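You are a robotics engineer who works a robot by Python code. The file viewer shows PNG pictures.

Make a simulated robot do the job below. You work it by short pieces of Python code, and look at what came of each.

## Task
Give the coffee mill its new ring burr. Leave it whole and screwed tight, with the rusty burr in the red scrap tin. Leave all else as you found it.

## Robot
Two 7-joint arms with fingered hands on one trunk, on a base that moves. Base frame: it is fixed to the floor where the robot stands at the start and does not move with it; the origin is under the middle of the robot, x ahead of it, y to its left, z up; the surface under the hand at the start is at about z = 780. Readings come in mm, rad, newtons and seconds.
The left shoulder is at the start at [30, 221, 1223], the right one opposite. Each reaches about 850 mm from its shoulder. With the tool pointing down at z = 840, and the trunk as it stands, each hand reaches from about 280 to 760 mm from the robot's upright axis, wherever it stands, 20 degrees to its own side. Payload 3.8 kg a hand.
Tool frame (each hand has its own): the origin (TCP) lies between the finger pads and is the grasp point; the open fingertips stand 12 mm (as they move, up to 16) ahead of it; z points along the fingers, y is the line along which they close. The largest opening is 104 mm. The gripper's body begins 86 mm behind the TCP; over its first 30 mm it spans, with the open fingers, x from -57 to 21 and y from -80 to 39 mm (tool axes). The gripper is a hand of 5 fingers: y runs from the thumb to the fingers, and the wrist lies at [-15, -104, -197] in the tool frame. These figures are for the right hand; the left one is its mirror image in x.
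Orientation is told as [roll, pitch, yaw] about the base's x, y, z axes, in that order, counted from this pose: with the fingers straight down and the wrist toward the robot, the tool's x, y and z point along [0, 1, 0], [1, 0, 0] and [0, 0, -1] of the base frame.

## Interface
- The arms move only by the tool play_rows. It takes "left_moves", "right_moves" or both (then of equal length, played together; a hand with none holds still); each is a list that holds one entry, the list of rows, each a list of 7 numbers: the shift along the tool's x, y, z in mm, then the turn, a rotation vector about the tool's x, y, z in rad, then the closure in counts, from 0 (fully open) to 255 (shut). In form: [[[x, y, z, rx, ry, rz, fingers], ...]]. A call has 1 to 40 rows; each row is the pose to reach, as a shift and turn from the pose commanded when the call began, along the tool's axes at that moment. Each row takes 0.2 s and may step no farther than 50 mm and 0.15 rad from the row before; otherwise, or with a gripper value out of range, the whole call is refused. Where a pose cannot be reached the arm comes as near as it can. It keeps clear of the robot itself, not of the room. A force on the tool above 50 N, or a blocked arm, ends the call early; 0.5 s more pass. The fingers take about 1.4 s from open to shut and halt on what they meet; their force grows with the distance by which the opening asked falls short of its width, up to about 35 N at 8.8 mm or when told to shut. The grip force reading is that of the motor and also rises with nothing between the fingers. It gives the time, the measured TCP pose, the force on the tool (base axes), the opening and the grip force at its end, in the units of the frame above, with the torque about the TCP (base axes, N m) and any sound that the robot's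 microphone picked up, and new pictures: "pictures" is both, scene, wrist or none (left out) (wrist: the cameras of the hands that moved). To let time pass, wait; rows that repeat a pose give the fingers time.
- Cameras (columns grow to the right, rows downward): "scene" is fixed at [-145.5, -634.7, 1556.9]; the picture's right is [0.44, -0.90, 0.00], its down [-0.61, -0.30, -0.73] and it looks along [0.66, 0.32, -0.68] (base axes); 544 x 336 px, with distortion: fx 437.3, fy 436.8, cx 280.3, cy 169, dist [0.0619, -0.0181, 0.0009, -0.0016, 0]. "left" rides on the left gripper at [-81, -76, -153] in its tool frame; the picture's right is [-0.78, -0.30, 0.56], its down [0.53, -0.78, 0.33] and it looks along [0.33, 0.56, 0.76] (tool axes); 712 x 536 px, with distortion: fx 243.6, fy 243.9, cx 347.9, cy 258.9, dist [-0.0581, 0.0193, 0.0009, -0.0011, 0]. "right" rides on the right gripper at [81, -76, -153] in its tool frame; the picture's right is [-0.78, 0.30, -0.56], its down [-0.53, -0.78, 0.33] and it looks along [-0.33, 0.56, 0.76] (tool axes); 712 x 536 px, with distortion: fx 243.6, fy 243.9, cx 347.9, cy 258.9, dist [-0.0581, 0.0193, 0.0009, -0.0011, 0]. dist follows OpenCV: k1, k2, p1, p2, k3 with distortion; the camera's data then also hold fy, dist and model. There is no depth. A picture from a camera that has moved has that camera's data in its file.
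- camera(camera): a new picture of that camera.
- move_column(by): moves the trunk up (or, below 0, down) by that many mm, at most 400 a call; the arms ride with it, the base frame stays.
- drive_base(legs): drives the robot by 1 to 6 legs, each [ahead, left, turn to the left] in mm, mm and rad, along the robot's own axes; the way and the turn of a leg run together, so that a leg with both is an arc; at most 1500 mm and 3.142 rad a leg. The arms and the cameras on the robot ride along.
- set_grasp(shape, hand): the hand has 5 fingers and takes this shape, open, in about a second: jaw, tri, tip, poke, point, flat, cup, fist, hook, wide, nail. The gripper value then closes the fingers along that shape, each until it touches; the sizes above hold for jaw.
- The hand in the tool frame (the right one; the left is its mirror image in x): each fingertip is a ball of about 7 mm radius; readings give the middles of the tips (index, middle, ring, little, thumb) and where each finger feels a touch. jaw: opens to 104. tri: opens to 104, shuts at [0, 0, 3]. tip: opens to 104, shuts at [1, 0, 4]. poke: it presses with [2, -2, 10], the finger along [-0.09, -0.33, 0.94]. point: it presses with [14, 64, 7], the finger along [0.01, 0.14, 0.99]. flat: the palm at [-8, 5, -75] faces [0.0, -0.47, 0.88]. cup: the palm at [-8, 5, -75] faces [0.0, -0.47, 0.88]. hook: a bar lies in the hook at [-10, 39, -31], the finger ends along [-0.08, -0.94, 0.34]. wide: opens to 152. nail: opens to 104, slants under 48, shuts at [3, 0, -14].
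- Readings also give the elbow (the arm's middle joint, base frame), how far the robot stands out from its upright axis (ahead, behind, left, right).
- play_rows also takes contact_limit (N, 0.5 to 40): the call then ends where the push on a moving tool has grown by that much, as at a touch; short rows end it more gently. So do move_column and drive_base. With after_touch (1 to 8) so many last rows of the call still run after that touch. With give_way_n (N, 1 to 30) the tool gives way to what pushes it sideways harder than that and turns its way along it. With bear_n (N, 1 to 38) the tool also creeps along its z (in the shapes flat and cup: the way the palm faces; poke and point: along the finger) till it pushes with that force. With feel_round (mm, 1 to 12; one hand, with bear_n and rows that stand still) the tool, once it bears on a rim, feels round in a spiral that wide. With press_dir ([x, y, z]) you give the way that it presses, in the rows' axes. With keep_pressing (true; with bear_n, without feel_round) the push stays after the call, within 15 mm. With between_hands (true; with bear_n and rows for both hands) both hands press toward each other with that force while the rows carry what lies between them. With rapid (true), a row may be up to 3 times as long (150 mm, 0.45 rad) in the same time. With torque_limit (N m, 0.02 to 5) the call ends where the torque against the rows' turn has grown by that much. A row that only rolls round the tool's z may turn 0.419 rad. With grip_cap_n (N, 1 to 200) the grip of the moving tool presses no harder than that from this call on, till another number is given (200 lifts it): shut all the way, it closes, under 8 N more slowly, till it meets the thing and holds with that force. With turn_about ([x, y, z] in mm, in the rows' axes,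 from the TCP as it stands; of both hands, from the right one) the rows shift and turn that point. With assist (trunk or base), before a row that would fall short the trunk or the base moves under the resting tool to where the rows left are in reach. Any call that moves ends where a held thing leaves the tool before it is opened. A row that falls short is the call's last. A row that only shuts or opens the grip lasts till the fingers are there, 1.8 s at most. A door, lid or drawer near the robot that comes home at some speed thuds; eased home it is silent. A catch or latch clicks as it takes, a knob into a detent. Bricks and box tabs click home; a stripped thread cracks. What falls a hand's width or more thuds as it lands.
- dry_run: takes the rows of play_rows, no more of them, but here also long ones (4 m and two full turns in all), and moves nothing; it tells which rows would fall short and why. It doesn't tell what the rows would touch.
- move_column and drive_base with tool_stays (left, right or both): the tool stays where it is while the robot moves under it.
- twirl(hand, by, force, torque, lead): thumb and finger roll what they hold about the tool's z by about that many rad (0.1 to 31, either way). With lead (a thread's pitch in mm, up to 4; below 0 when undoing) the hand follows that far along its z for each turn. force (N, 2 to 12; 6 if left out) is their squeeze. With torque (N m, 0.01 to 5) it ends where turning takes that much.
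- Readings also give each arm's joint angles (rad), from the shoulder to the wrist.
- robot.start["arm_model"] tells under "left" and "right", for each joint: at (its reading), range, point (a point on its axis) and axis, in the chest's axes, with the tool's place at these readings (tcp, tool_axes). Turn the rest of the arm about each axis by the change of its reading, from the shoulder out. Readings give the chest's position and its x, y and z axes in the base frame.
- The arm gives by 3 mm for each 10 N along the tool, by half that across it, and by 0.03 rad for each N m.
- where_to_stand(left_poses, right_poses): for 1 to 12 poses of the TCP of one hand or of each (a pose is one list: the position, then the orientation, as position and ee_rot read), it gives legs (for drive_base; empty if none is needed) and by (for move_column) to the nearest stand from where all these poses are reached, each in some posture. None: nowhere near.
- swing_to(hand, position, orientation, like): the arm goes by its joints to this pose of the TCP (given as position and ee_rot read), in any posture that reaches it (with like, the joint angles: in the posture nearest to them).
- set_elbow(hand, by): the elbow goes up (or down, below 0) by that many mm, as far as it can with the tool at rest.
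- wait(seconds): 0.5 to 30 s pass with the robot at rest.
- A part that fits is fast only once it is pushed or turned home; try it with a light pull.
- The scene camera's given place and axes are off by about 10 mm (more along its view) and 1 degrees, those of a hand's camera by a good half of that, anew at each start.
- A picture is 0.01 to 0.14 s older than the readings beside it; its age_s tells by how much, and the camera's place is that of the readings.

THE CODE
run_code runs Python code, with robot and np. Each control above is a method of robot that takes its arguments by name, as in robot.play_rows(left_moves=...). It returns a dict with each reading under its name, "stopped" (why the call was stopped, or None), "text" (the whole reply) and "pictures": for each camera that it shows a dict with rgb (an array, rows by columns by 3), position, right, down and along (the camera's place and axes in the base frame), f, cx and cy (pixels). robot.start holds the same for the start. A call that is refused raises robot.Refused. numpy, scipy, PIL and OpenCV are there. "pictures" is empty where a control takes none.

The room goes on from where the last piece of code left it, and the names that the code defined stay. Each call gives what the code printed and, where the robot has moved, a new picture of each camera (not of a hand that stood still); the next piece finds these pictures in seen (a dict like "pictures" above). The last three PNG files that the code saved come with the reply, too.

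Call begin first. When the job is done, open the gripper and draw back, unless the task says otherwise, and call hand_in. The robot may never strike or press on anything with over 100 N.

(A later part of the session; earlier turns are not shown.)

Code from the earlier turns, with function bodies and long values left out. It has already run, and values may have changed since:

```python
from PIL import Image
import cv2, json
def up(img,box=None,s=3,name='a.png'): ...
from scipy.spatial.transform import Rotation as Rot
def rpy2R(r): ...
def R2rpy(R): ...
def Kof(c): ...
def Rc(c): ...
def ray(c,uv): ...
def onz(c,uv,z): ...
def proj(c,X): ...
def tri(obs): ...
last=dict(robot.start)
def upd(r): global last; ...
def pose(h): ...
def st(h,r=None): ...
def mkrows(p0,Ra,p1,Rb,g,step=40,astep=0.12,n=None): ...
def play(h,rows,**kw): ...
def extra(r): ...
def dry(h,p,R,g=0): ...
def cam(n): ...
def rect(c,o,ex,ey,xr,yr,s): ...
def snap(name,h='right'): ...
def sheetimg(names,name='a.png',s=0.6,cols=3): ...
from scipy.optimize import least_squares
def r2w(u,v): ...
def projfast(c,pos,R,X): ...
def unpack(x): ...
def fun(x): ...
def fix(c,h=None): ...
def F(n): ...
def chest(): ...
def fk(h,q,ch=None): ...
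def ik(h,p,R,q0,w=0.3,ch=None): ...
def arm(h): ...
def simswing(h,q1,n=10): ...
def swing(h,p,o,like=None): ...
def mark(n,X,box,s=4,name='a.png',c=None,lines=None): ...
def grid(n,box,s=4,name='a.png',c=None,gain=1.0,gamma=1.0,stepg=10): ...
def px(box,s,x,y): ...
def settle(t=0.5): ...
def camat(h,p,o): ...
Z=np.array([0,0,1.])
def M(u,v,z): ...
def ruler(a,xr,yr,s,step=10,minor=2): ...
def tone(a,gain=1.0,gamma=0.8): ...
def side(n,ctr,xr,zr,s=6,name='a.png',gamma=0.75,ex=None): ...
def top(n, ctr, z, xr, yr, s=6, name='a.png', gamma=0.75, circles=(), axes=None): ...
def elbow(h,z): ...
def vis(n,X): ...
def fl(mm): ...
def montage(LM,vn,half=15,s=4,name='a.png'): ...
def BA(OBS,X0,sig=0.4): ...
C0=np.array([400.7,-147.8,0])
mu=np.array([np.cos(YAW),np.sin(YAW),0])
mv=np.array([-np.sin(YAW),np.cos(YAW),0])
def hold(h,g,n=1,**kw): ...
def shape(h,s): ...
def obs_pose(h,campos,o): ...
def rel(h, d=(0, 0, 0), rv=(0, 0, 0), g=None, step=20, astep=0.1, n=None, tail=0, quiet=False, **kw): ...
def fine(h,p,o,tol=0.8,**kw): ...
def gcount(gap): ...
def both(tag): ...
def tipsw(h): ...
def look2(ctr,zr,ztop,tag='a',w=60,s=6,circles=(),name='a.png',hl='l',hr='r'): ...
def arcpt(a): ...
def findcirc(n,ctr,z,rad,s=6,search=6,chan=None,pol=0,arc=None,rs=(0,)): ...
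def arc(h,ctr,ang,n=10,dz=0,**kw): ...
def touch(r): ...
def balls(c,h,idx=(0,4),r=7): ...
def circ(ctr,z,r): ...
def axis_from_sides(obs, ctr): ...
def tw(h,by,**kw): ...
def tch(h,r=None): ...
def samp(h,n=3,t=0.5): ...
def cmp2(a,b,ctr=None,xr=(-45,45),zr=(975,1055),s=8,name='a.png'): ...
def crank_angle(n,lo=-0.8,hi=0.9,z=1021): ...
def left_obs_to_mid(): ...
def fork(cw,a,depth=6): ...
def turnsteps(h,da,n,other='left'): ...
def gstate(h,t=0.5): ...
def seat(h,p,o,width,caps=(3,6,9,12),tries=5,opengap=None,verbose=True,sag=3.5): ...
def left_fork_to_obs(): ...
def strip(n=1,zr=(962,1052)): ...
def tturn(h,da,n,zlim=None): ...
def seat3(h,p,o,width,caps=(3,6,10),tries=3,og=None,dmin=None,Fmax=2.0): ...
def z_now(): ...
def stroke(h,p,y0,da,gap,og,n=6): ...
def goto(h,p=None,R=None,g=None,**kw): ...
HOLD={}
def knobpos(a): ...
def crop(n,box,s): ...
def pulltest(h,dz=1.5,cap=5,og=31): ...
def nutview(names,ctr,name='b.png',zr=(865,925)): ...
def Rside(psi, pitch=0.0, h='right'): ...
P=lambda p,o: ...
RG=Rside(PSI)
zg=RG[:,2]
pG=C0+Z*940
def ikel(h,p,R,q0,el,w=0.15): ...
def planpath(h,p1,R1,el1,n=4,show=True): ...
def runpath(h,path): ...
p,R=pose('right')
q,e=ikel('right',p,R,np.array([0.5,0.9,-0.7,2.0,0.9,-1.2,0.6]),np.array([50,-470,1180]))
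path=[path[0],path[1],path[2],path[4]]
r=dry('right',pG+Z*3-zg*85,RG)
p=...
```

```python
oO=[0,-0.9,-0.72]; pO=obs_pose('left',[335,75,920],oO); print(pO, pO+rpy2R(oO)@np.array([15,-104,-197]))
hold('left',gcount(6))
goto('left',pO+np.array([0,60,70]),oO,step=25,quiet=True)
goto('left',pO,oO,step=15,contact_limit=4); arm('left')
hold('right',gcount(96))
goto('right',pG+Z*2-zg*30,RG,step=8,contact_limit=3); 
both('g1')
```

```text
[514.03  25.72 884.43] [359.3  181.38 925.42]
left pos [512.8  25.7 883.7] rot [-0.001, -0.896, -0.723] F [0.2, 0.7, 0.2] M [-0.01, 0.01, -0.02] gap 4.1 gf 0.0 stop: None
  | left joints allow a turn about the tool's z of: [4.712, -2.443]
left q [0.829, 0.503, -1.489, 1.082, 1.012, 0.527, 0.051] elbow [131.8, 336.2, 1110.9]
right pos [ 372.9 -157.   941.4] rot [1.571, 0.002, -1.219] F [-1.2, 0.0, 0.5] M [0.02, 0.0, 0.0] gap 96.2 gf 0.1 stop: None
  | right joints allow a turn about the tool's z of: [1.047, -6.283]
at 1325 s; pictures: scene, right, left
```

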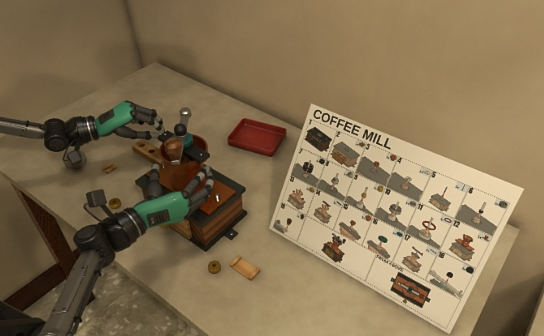

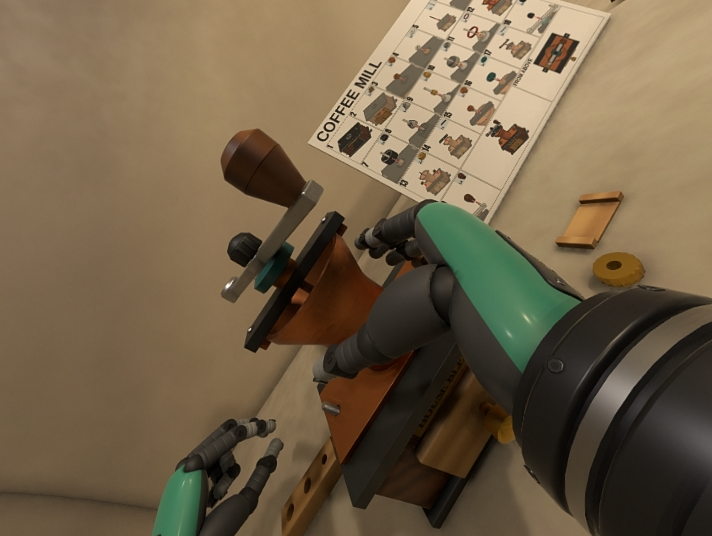

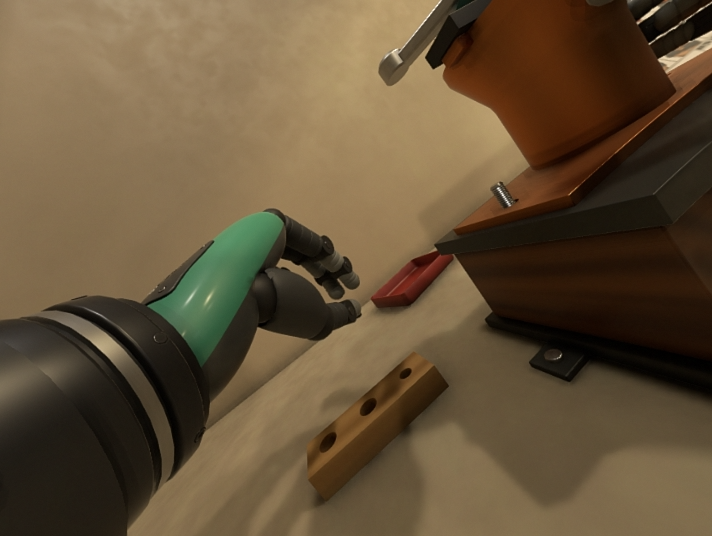

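```python
oO=[0,-1.1,-1.2]; pO=obs_pose('left',[325,140,925],oO); print(pO)
goto('left',pO,oO,step=15,contact_limit=4); arm('left')
pG=C0+Z*941+zg*6
goto('right',pG,RG,step=6,contact_limit=3); fine('right',pG,RG)
both('g2'); print(tipsw('right').round(1))
side('g2l',C0,(-110,110),(850,1070),s=4,name='a.png')
```

```text
[462.4   10.13 923.33]
left pos [461.8  10.6 922.7] rot [0.003, -1.099, -1.2] F [-0.5, -0.1, -0.8] M [0.01, -0.01, -0.02] gap 4.1 gf 0.0 stop: None
  | left joints allow a turn about the tool's z of: [0.524, -1.222]
left q [1.0, 0.435, -1.789, 0.827, 0.648, 1.087, 0.586] elbow [163.0, 316.9, 1136.0]
right pos [ 407.5 -147.1  941.1] rot [1.566, -0.005, -1.228] F [0.1, -0.8, -0.3] M [0.01, -0.02, -0.01] gap 96.2 gf 0.0 stop: None
  | right joints allow a turn about the tool's z of: [1.047, -6.283]
right pos [ 405.7 -145.1  940.6] rot [1.573, -0.004, -1.217] F [0.0, 0.0, 2.0] M [-0.01, -0.04, 0.0] gap 94.6 gf 0.1 stop: None
[[ 429.4 -195.3  947.2]
 [ 429.2 -195.1  929.5]
 [ 425.3 -198.2  912.6]
 [ 407.7 -202.8  897.4]
 [ 388.8  -90.9  940. ]]
at 1333 s; pictures: scene, right, left, a.png
```

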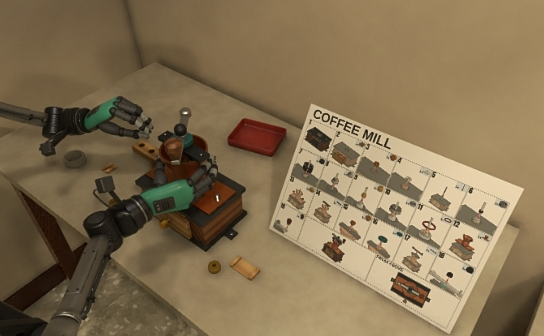

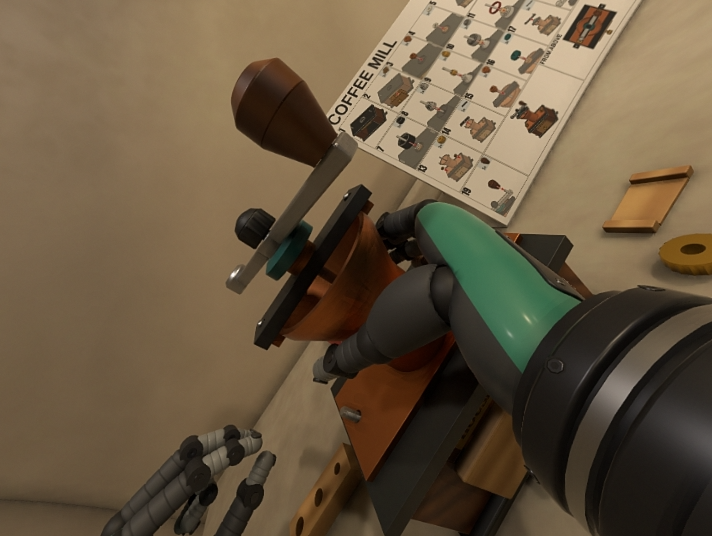

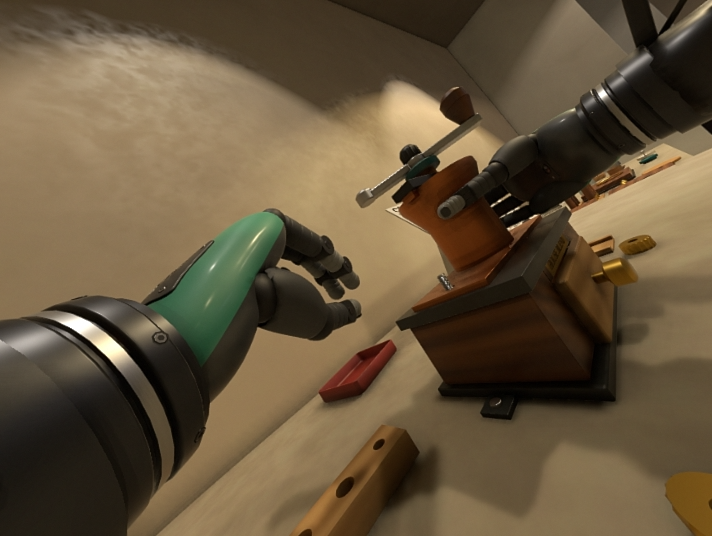

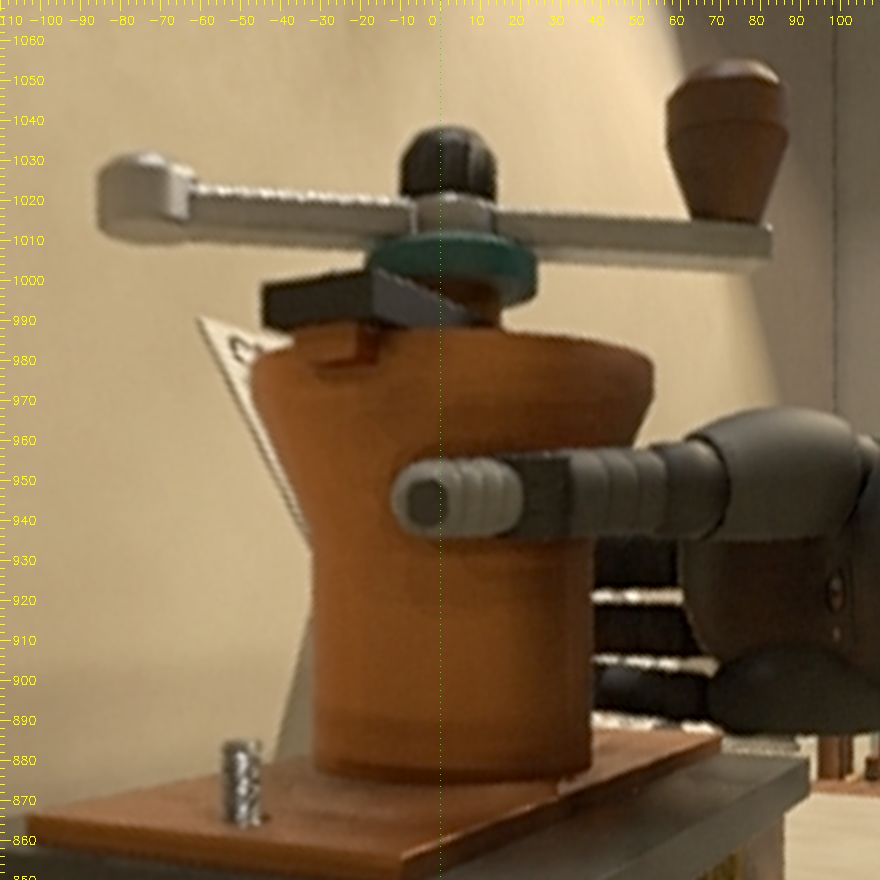

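```python
def gs(h,t=0.5):
    r=settle(t); T=tch(h) or []
    print(h,'p',r[h+'_position'],'o',np.round(r[h+'_ee_rot'],3).tolist(),'F',r[h+'_mean force'],'M',r[h+'_moment'],'gap',r[h+'_finger_gap'],'gf',r[h+'_grip_force'],'T',T)
    return np.array(r[h+'_mean force'])
gs('right')
hold('right',gcount(80)); gs('right')
for c in (4,8,14):
    hold('right',255,grip_cap_n=c); gs('right'); print('   ',last['right_fingertips'])
both('g3'); side('g3l',C0,(-110,110),(850,1070),s=4,name='a.png')
```

```text
right p [405.7, -145.1, 940.6] o [1.573, -0.004, -1.217] F [-0.01, -0.09, 0.24] M [-0.01, 0.03, 0.01] gap 94.6 gf 0.0 T []
right p [405.7, -145.1, 940.6] o [1.573, -0.004, -1.217] F [0.15, 0.13, -0.74] M [0.0, -0.04, 0.0] gap 81.4 gf 0.1 T []
right p [406.0, -145.3, 940.0] o [1.575, -0.007, -1.218] F [1.4, -1.57, 0.18] M [-0.05, -0.03, 0.01] gap 69.6 gf 3.5 T [[8.8, 39.8, 3.2], [-11.0, 33.4, 1.6], [-28.1, 33.9, 0.3], [-41.9, 33.9, -12.3], [1.4, -37.3, 0.0]]
    [[5.6, 45.3, 3.9], [-11.3, 38.9, 4.4], [-28.6, 39.3, 0.0], [-41.4, 39.5, -12.7], [0.4, -43.3, 2.8]]
right p [406.0, -145.0, 940.2] o [1.575, -0.005, -1.218] F [1.06, -1.88, -0.21] M [-0.07, -0.04, -0.01] gap 69.5 gf 7.8 T [[8.4, 39.9, 2.6], [-11.1, 33.6, 2.3], [-28.4, 34.2, 0.3], [-43.1, 34.8, -12.9], [2.4, -38.0, -1.3]]
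    [[5.6, 45.3, 3.9], [-11.3, 38.9, 4.4], [-28.6, 39.3, 0.0], [-43.6, 39.0, -13.1], [-1.3, -43.3, 3.0]]
right p [406.7, -144.6, 939.5] o [1.57, -0.002, -1.22] F [1.61, -1.45, 0.04] M [-0.13, -0.02, -0.01] gap 66.4 gf 13.9 T [[7.8, 39.8, 2.2], [-11.0, 32.9, 0.6], [-26.5, 34.0, 0.2], [-43.1, 33.8, -12.8], [0.9, -37.1, -1.1]]
    [[6.5, 43.6, 3.7], [-11.3, 38.0, 5.1], [-26.8, 38.3, -0.6], [-42.8, 39.1, -11.2], [-0.3, -42.3, 2.7]]
at 1339 s; pictures: scene, right, a.png
```

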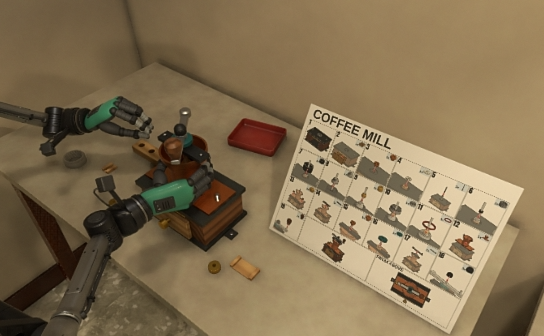

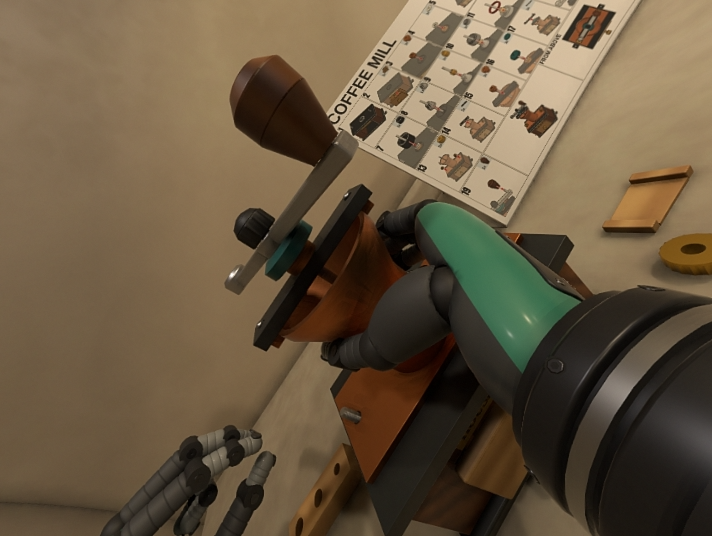

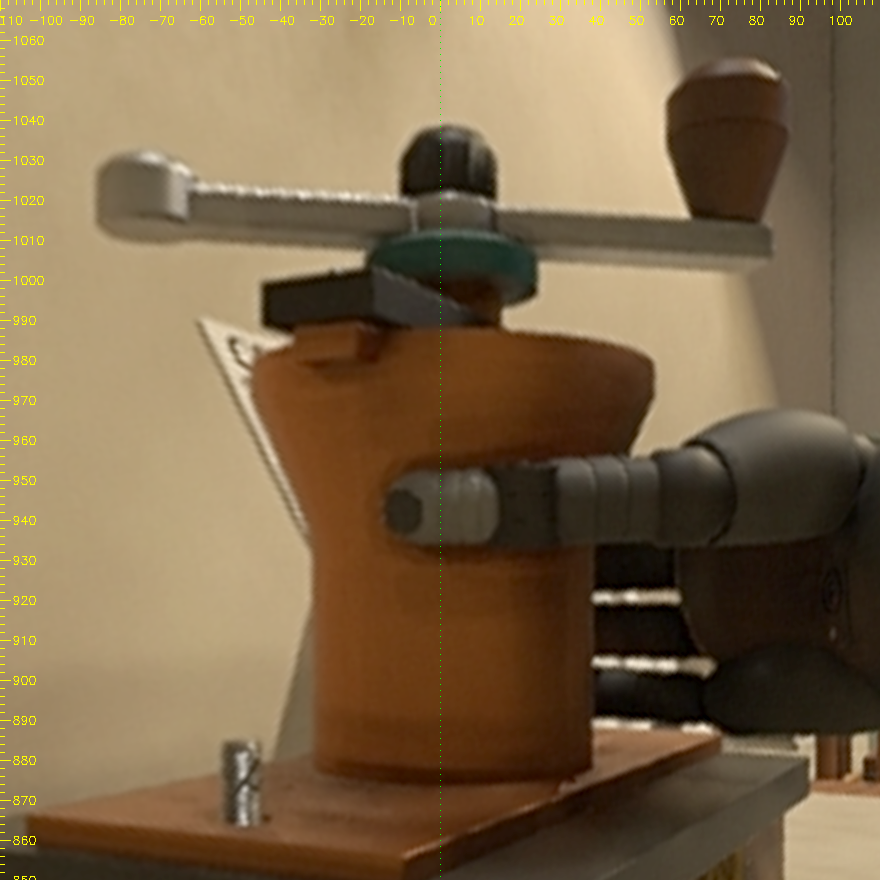

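```python
for c in (20,28):
    hold('right',255,grip_cap_n=c); gs('right')
both('g4'); P_HOME=pose('right')
HOLD['right']=True
for i in range(5):
    rel('right',[0,0,2],quiet=True); gs('right')
print('   ',last['right_fingertips'])
both('g5'); Image.fromarray(np.hstack([side(n,C0,(-100,100),(850,1075),s=4,name=None) for n in ('g4l','g5l')])).save('a.png')
```

```text
right p [406.8, -144.5, 939.3] o [1.571, -0.003, -1.22] F [2.56, -1.09, 0.42] M [-0.21, -0.04, -0.01] gap 65.6 gf 20.0 T [[8.1, 40.0, 2.2], [-11.0, 32.4, 2.2], [-26.9, 33.9, 0.2], [-43.3, 34.0, -12.8], [0.9, -37.8, -0.2]]
right p [406.7, -144.3, 939.2] o [1.569, -0.007, -1.22] F [2.15, -0.74, -0.19] M [-0.3, -0.1, -0.01] gap 62.4 gf 28.1 T [[7.0, 39.4, 2.7], [-11.0, 33.0, 2.3], [-27.9, 33.7, -1.1], [-42.7, 33.2, -12.8], [1.6, -38.0, -1.4]]
right p [407.5, -145.3, 940.5] o [1.569, -0.005, -1.219] F [1.06, 0.72, -3.44] M [-0.23, -0.11, -0.02] gap 62.3 gf 27.8 T [[7.6, 40.3, 1.7], [-12.3, 33.0, 1.6], [-27.6, 34.3, 0.3], [-42.8, 34.0, -13.2], [0.4, -38.5, -0.7]]
right p [405.9, -145.8, 941.8] o [1.572, 0.0, -1.221] F [0.44, 0.2, -6.51] M [-0.08, -0.04, -0.04] gap 62.3 gf 28.3 T [[5.9, 39.7, 1.8], [-12.5, 32.7, 1.5], [-28.2, 33.7, -0.3], [-43.0, 34.6, -12.3], [0.9, -37.6, -1.6]]
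right p [406.8, -146.5, 944.2] o [1.573, 0.004, -1.219] F [-0.07, -0.52, -11.82] M [-0.02, -0.06, 0.04] gap 62.0 gf 28.1 T [[6.4, 40.2, 2.6], [-12.0, 32.7, 2.2], [-28.1, 33.1, 0.1], [-42.7, 33.6, -12.1], [0.4, -37.0, -1.3]]
right p [406.8, -145.5, 944.7] o [1.573, 0.002, -1.219] F [0.18, -0.78, -11.63] M [0.0, -0.09, -0.01] gap 61.9 gf 28.0 T [[5.5, 40.2, 2.4], [-11.5, 32.8, 2.1], [-28.2, 33.0, -0.8], [-42.9, 33.2, -12.0], [0.8, -37.3, -0.7]]
right p [404.5, -145.7, 950.7] o [1.574, 0.001, -1.219] F [0.89, -0.8, -12.26] M [0.0, -0.13, 0.02] gap 62.2 gf 27.6 T [[7.6, 40.4, 0.8], [-12.5, 33.3, 1.9], [-28.0, 33.3, 0.1], [-42.6, 34.0, -12.2], [0.0, -37.0, -2.2]]
    [[5.9, 42.9, 3.2], [-12.1, 38.5, 3.4], [-28.5, 38.6, 0.2], [-43.2, 37.6, -12.3], [-0.8, -41.1, 2.9]]
at 1347 s; pictures: scene, right, a.png
```

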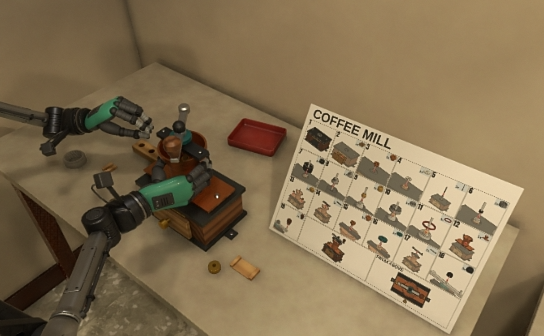

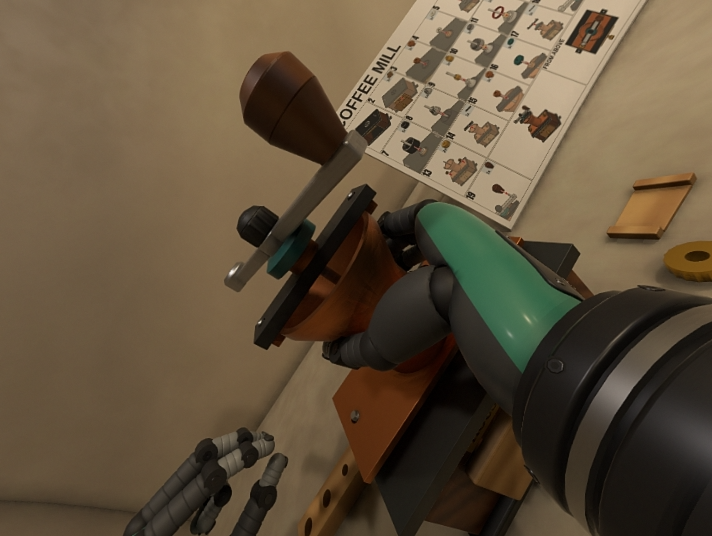

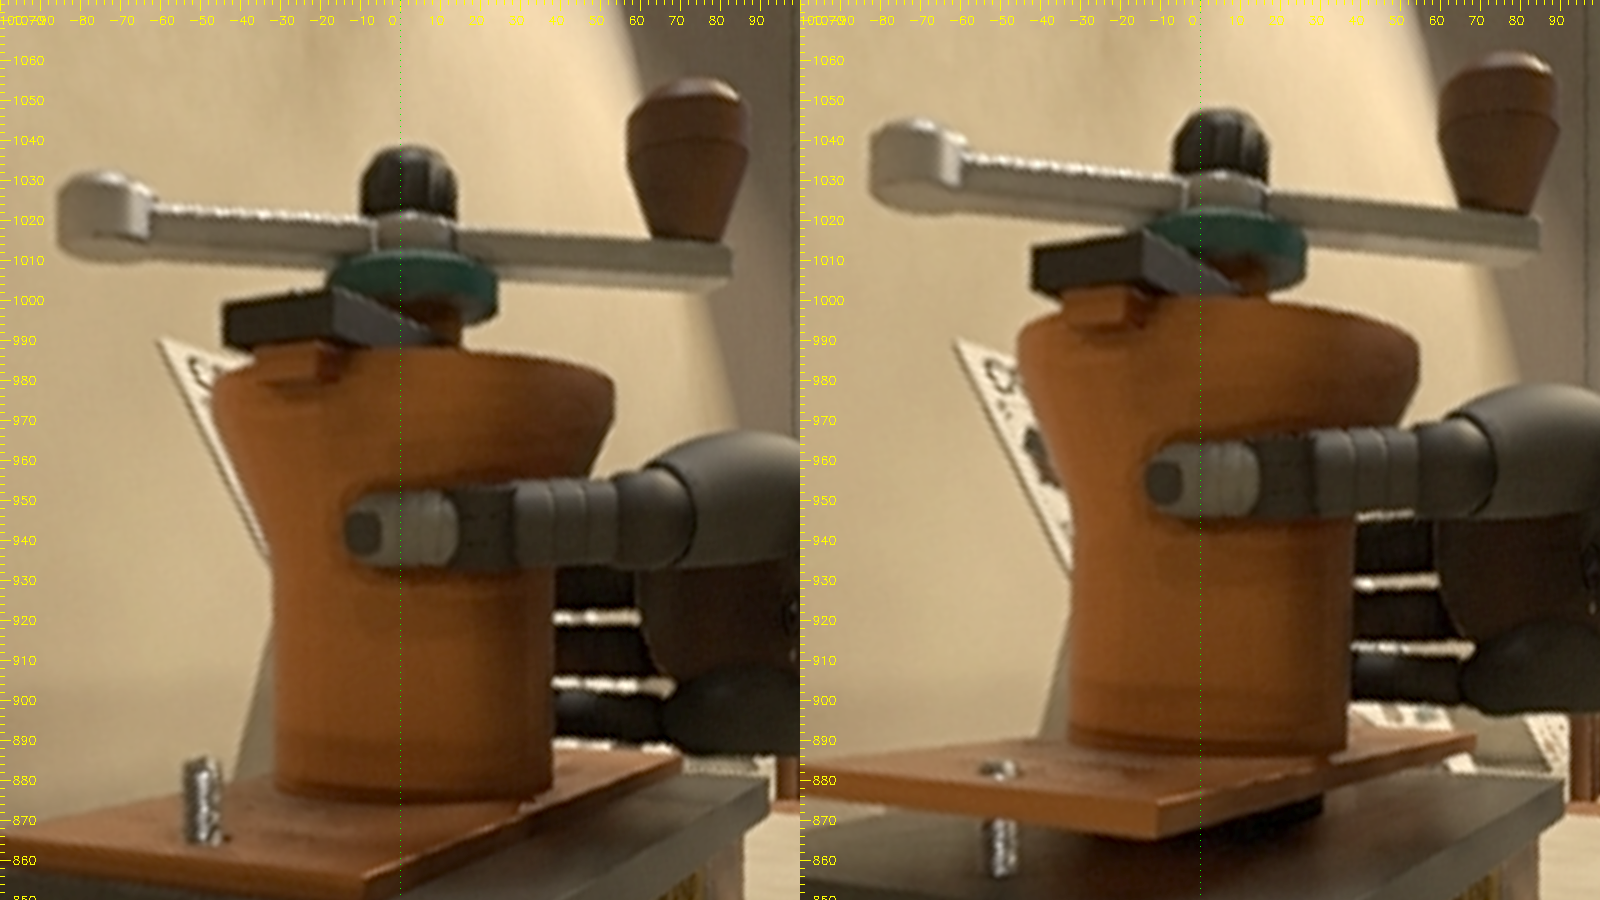

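```python
gs('right',15); both('g6')
Image.fromarray(np.hstack([side(n,C0,(-100,100),(850,1075),s=4,name=None) for n in ('g5l','g6l')])).save('a.png')
def anag(a,b,box,s=3,name='b.png'):
    A=cv2.cvtColor(crop(a,box,s),cv2.COLOR_RGB2GRAY); B=cv2.cvtColor(crop(b,box,s),cv2.COLOR_RGB2GRAY)
    im=tone(np.dstack([A,B,B]),1.3,0.7)
    if name: Image.fromarray(im).save(name)
    return im
Image.fromarray(np.hstack([anag('g4r','g5r',(200,30,470,500),2.5,None),anag('g5r','g6r',(200,30,470,500),2.5,None)])).save('b.png')
```

```text
right p [404.5, -146.1, 950.6] o [1.572, -0.001, -1.218] F [1.03, -1.47, -11.57] M [-0.05, -0.17, 0.05] gap 62.2 gf 28.5 T [[7.5, 39.7, 0.8], [-12.6, 32.6, 1.9], [-28.0, 33.9, 0.0], [-42.8, 34.0, -11.4], [0.6, -37.2, -2.2]]
at 1362 s; pictures: scene, a.png, b.png
```

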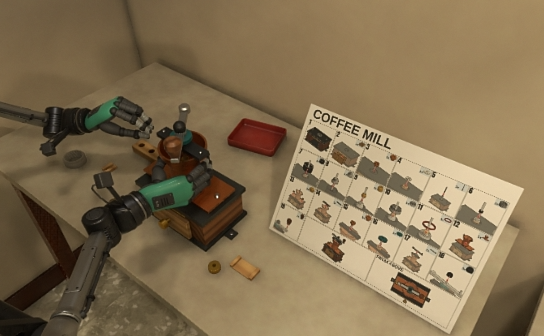

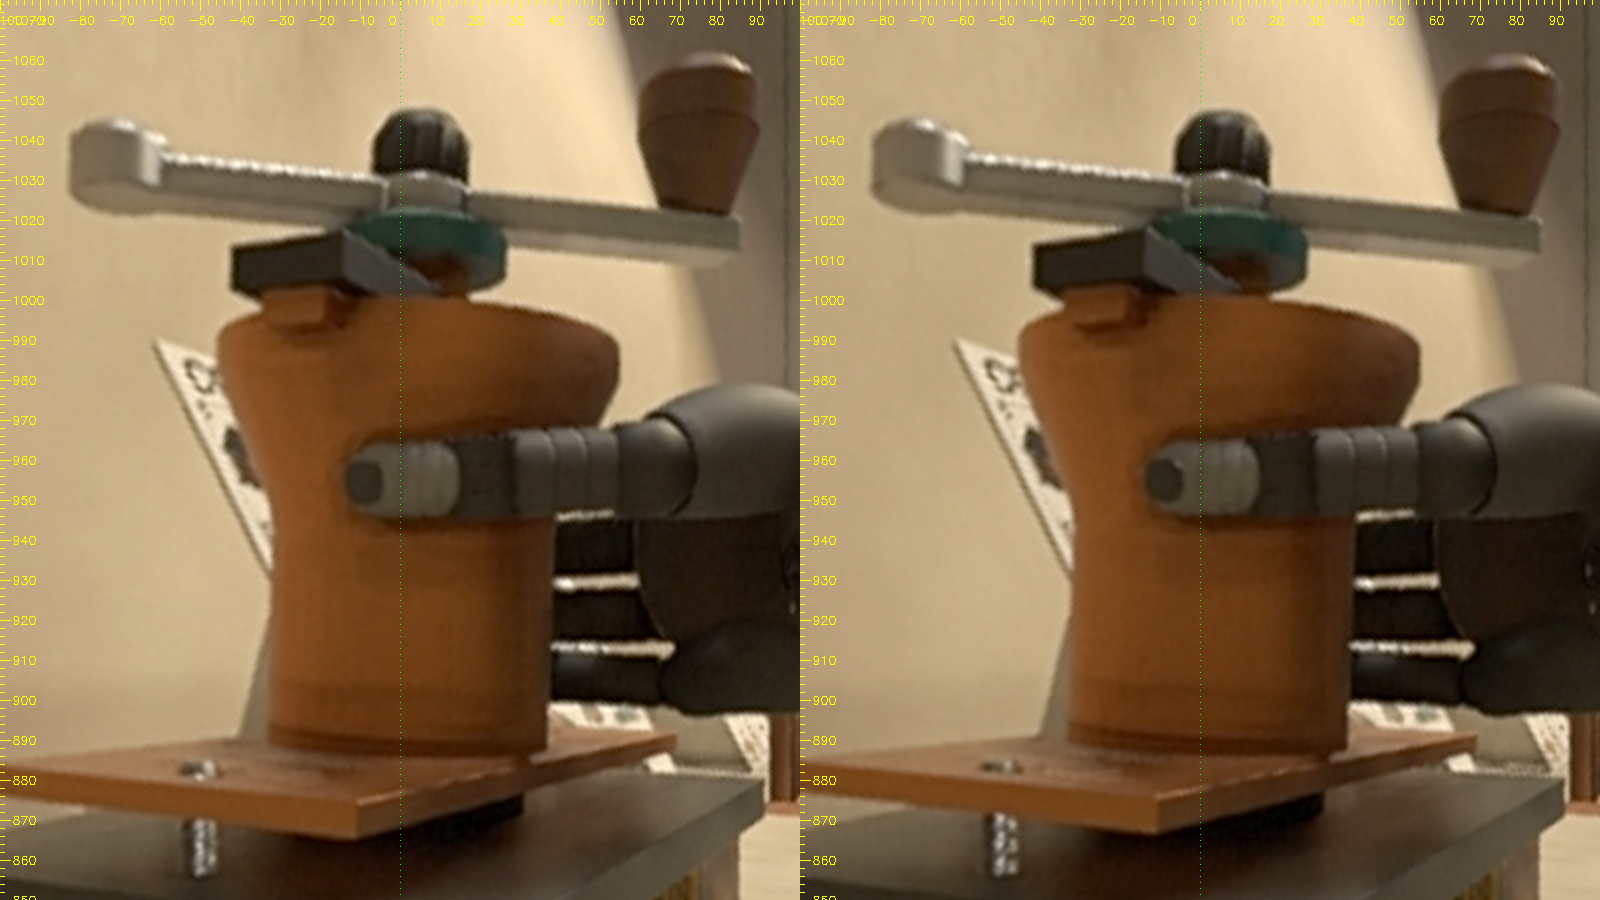

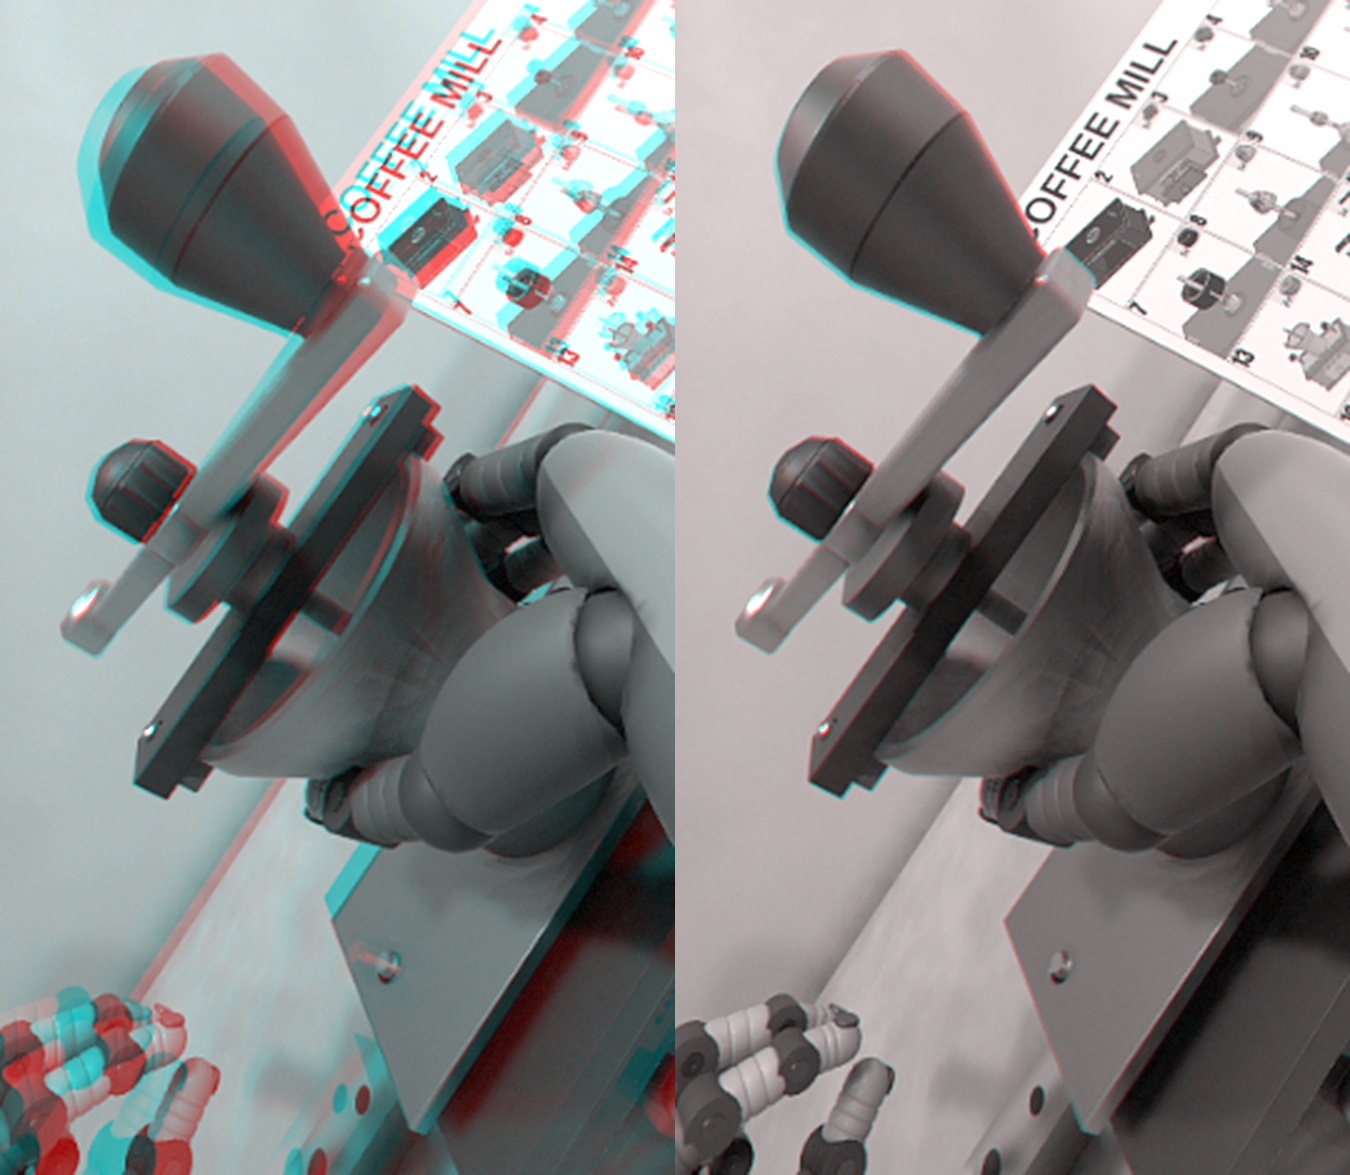

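```python
from scipy.ndimage import map_coordinates, gaussian_filter
MU=np.array(mu,float); MV=np.array(mv,float)
def L2W(P,x):  # unit points (u,v,z) under motion x=(dx,dy,dz,rx,ry,rz) about plate centre bottom
    P=np.array(P,float); Q=P[...,0:1]*MU+P[...,1:2]*MV+(P[...,2:3]-871)*Z
    return Q@Rot.from_rotvec(x[3:]).as_matrix().T+np.array([C0[0],C0[1],871])+x[:3]
def seg(a,b,n): 
    t=np.linspace(0,1,n)[:,None]; a=np.array(a,float); b=np.array(b,float); return [(p,(b-a)/np.linalg.norm(b-a)) for p in a+(b-a)*t]
def sil(c,x,r0,z0,r1,z1,sgn,n):
    o=(c['position']-L2W([0,0,900],x)); o=Rot.from_rotvec(x[3:]).as_matrix().T@o; az=np.arctan2(o@MV,o@MU); D=np.hypot(o@MU,o@MV); k=(r1-r0)/(z1-z0)
    a=az+sgn*np.arccos((r0+k*(900+o[2]-z0))/D)
    return seg([r0*np.cos(a),r0*np.sin(a),z0],[r1*np.cos(a),r1*np.sin(a),z1],n)
def edges(c,x):
    if c['hand']=='left':
        E=seg([-36,100,877],[36,100,877],8)+seg([-36,100,871],[36,100,871],8)+seg([-41.5,92,877],[-41.5,-90,877],10)+seg([-41.5,92,871],[-41.5,-90,871],8)
        E+=sil(c,x,34.5,893,34.5,928,1,6)+sil(c,x,34.5,893,34.5,928,-1,6)+sil(c,x,36.5,938,46,967,-1,6)+sil(c,x,44,961,46,967,1,2)
        E+=seg([-9,62,986],[0,62,986],2)+seg([4,62,986],[10,62,986],2)+seg([12,62,978],[12,62,984],3)
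    else:
        E=seg([-36,100,877],[36,100,877],8)+seg([-41.5,92,877],[-41.5,25,877],8)+seg([41.5,92,877],[41.5,78,877],3)
        E+=seg([12,-56,986],[12,-30,986],5)+seg([12,56,986],[12,36,986],5)+seg([-12,-45,976],[-12,45,976],10)+seg([-9,62,986],[9,62,986],4)+seg([-9,-62,986],[9,-62,986],4)
        E+=sil(c,x,40,948,46,967,1,5)+sil(c,x,42,955,46,967,-1,4)
    return np.array([e[0] for e in E]),np.array([e[1] for e in E])
def emeas(c,x,P,Dv,w,off=None):
    im=np.log(np.asarray(c['rgb']).astype(np.float32)+12)
    p=proj(c,L2W(P,x)); d=proj(c,L2W(P+Dv,x))-p; d/=np.linalg.norm(d,axis=1)[:,None]; nn=np.c_[-d[:,1],d[:,0]]
    off=np.zeros(len(P)) if off is None else off
    s=np.arange(-w-1,w+1.01,0.1); t=np.arange(-2,2.1,1.0)
    xy=p[:,None,None,:]+nn[:,None,None,:]*(s[None,:,None,None]+off[:,None,None,None])+d[:,None,None,:]*t[None,None,:,None]
    pr=np.stack([map_coordinates(im[...,k],[xy[...,1],xy[...,0]],order=3,mode='nearest').mean(2) for k in range(3)],-1)
    g=np.linalg.norm(pr[:,10:]-pr[:,:-10],axis=2); ss=s[5:-5]
    g=g*(1-0.3*(ss/w)**2)[None,:]
    k=g.argmax(1); return p,nn,ss[k]+off,g.max(1)
def eref(names,w=2.5):
    ref={}
    for n in names:
        c=F(n); x=np.zeros(6); P,Dv=edges(c,x)
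        sh=np.zeros(2)
        for ww in (5,3):
            p,nn,e,g=emeas(c,x,P,Dv,ww,np.zeros(len(P))+ (proj(c,L2W(P,x))*0+sh*0).sum(1)) if False else emeas(c,x,P,Dv,ww,None if ww==5 else nn@sh)
            sh=least_squares(lambda s:nn@s-e,sh,loss='cauchy',f_scale=0.5).x
        p,nn,e,g=emeas(c,x,P,Dv,1.3,nn@sh); ref[c['hand']]=(e,g); print(n,'shift',sh.round(2))
    return ref
def efit(names,x0,ref,ws=(4,2,1.2),draw='a.png',free=range(6)):
    x=np.array(x0,float); cs=[F(n) for n in names]; free=list(free)
    for w in ws:
        obs=[]
        for c in cs:
            P,Dv=edges(c,x); e0,g0=ref[c['hand']]; p,nn,e,g=emeas(c,x,P,Dv,w,e0)
            ok=(g>0.06)&(g0>0.06)&(p[:,0]>3)&(p[:,0]<708)&(p[:,1]>3)&(p[:,1]<532); obs.append((c,P[ok],(p+nn*(e-e0)[:,None])[ok],nn[ok],(p+nn*e[:,None])[ok]))
        def f(y):
            xx=x.copy(); xx[free]=y; return np.concatenate([((proj(c,L2W(P,xx))-q)*nn).sum(1) for c,P,q,nn,_ in obs])
        s=least_squares(f,x[free],loss='cauchy',f_scale=0.3,x_scale=np.array([1,1,1,.01,.01,.01])[free]); x[free]=s.x
    res=f(x[free]); print('fit',x[:3].round(2),x[3:].round(4),'med res %.2f'%np.median(abs(res)),'inl %d/%d'%((abs(res)<0.5).sum(),len(res)))
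    if draw:
        ims=[];k=0
        for c,P,q,nn,qq in obs:
            lo=np.maximum(qq.min(0)-25,0).astype(int); hi=np.minimum(qq.max(0)+25,[712,536]).astype(int); S=760/(hi[1]-lo[1])
            a=tone(cv2.resize(np.asarray(c['rgb'])[lo[1]:hi[1],lo[0]:hi[0]],(int((hi[0]-lo[0])*S),760),interpolation=cv2.INTER_CUBIC),1,0.7).copy()
            for pt in qq: cv2.circle(a,tuple(((pt-lo+0.5)*S).astype(int).tolist()),2,(0,255,0) if abs(res[k])<0.5 else (255,0,0),-1); k+=1
            ims.append(a)
        Image.fromarray(np.hstack(ims)).save(draw)
    return x
REF=eref(['g4l','g4r'])
x=efit(['g4l','g4r'],np.zeros(6),REF,draw='a.png')
x5=efit(['g5l','g5r'],[0,0,10,0.02,-0.02,0],REF,draw=None)
x6=efit(['g6l','g6r'],[0,0,10,0.02,-0.02,0],REF,draw='b.png')
```

```text
g4l shift [ 1.55 -2.94]
g4r shift [1.07 4.26]
fit [-0.07  0.04  0.05] [-0. -0. -0.] med res 0.09 inl 113/116
fit [ 1.17  0.6  11.24] [ 0.01 -0.03 -0.01] med res 0.28 inl 83/116
fit [ 1.05  0.57 11.4 ] [ 0.02 -0.02 -0.01] med res 0.24 inl 92/116
at 1362 s; pictures: a.png, b.png
```

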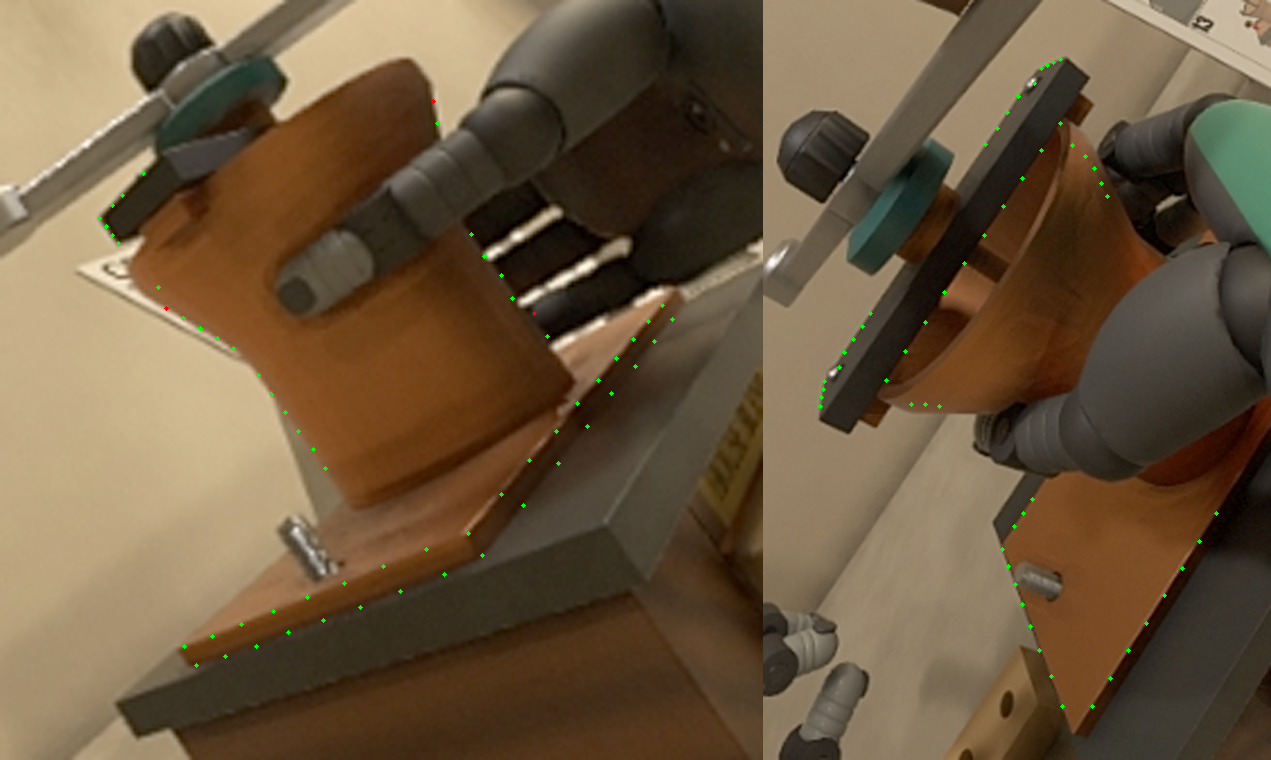

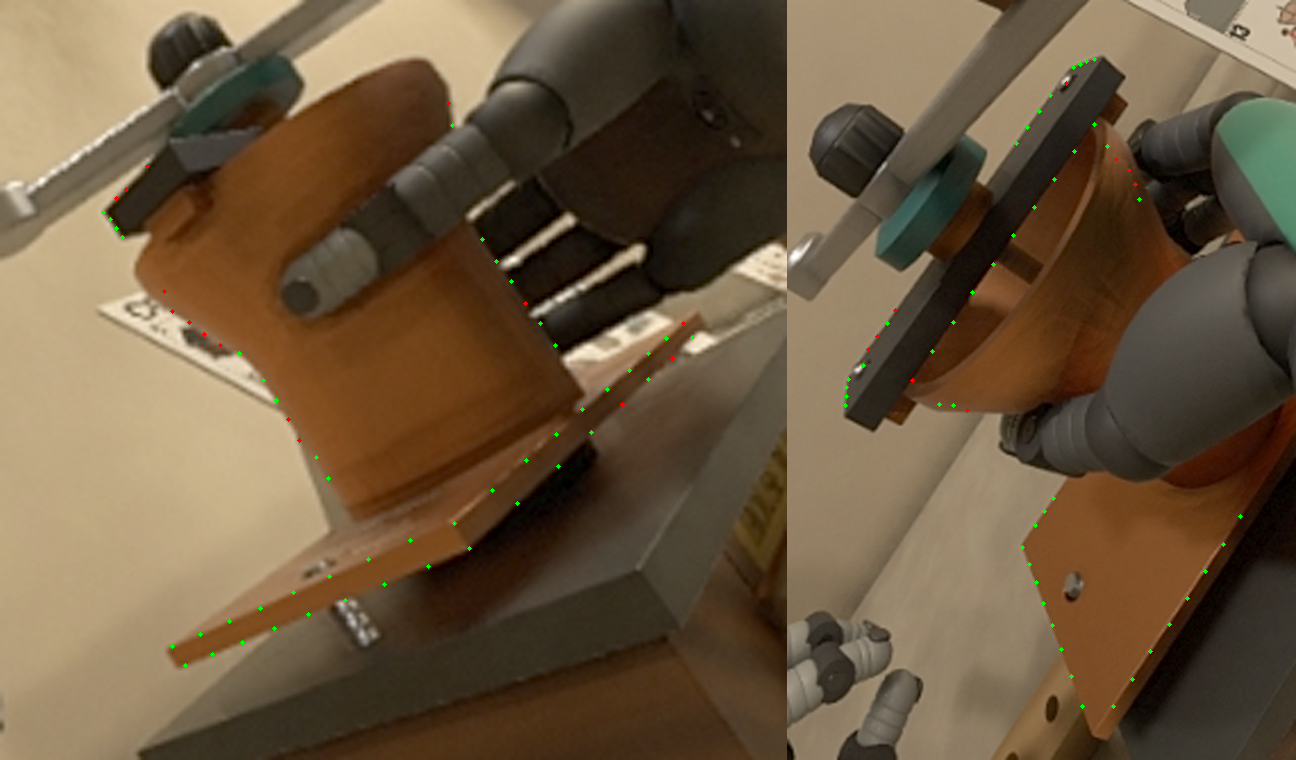

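```python
np.set_printoptions(precision=3,suppress=True)
def ucorr(x,dz=0,gain=1.0,target=np.zeros(6),**kw):
    # turn the hand so that the unit's pose x goes to target (z left alone)
    rv=(target[3:]-x[3:])*gain; c=np.array([C0[0],C0[1],871])+x[:3]; p,_=pose('right')
    d=Rot.from_rotvec(rv).as_matrix()@(p-c)-(p-c)+np.r_[(target[:2]-x[:2])*gain,dz]
    return rel('right',d,rv,quiet=True,step=3,astep=0.02,**kw)
print(x6)
ucorr(x6); gs('right'); both('g7'); x=efit(['g7l','g7r'],[0,0,11.4,0,0,0],REF,draw=None)
for i in range(2):
    ucorr(x,dz=7,gain=0.6); gs('right'); both('g8'); x=efit(['g8l','g8r'],x+np.array([0,0,7,0,0,0]),REF,draw='b.png')
side('g8l',C0,(-100,100),(850,1075),s=4,name='a.png')
```

```text
[ 1.046  0.569 11.398  0.021 -0.024 -0.009]
right p [406.7, -144.2, 951.0] o [1.541, -0.011, -1.214] F [1.96, -0.87, -10.86] M [-0.05, -0.2, 0.01] gap 62.2 gf 28.4 T [[6.0, 40.6, 0.7], [-12.1, 33.0, 2.1], [-27.5, 34.1, 0.5], [-43.7, 34.4, -12.4], [1.0, -36.4, -1.3]]
fit [ 1.31  0.59 10.33] [ 0.018 -0.011  0.012] med res 0.30 inl 77/116
right p [406.3, -143.5, 956.6] o [1.53, -0.022, -1.219] F [1.27, -1.22, -12.12] M [-0.04, -0.19, 0.12] gap 62.2 gf 28.0 T [[6.9, 39.8, 0.6], [-12.6, 32.7, 2.6], [-27.9, 33.8, -0.4], [-43.8, 34.1, -11.5], [0.9, -37.0, -1.7]]
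fit [ 1.2   0.84 17.81] [ 0.003 -0.012  0.006] med res 0.29 inl 75/115
right p [406.0, -144.2, 964.6] o [1.528, -0.013, -1.224] F [-0.47, 0.85, -9.25] M [1.21, 0.66, -0.07] gap 37.1 gf 27.3 T []
fit [ 1.33  0.41 25.04] [-0.012 -0.01  -0.021] med res 0.50 inl 29/60
at 1367 s; pictures: scene, right, b.png, a.png
```

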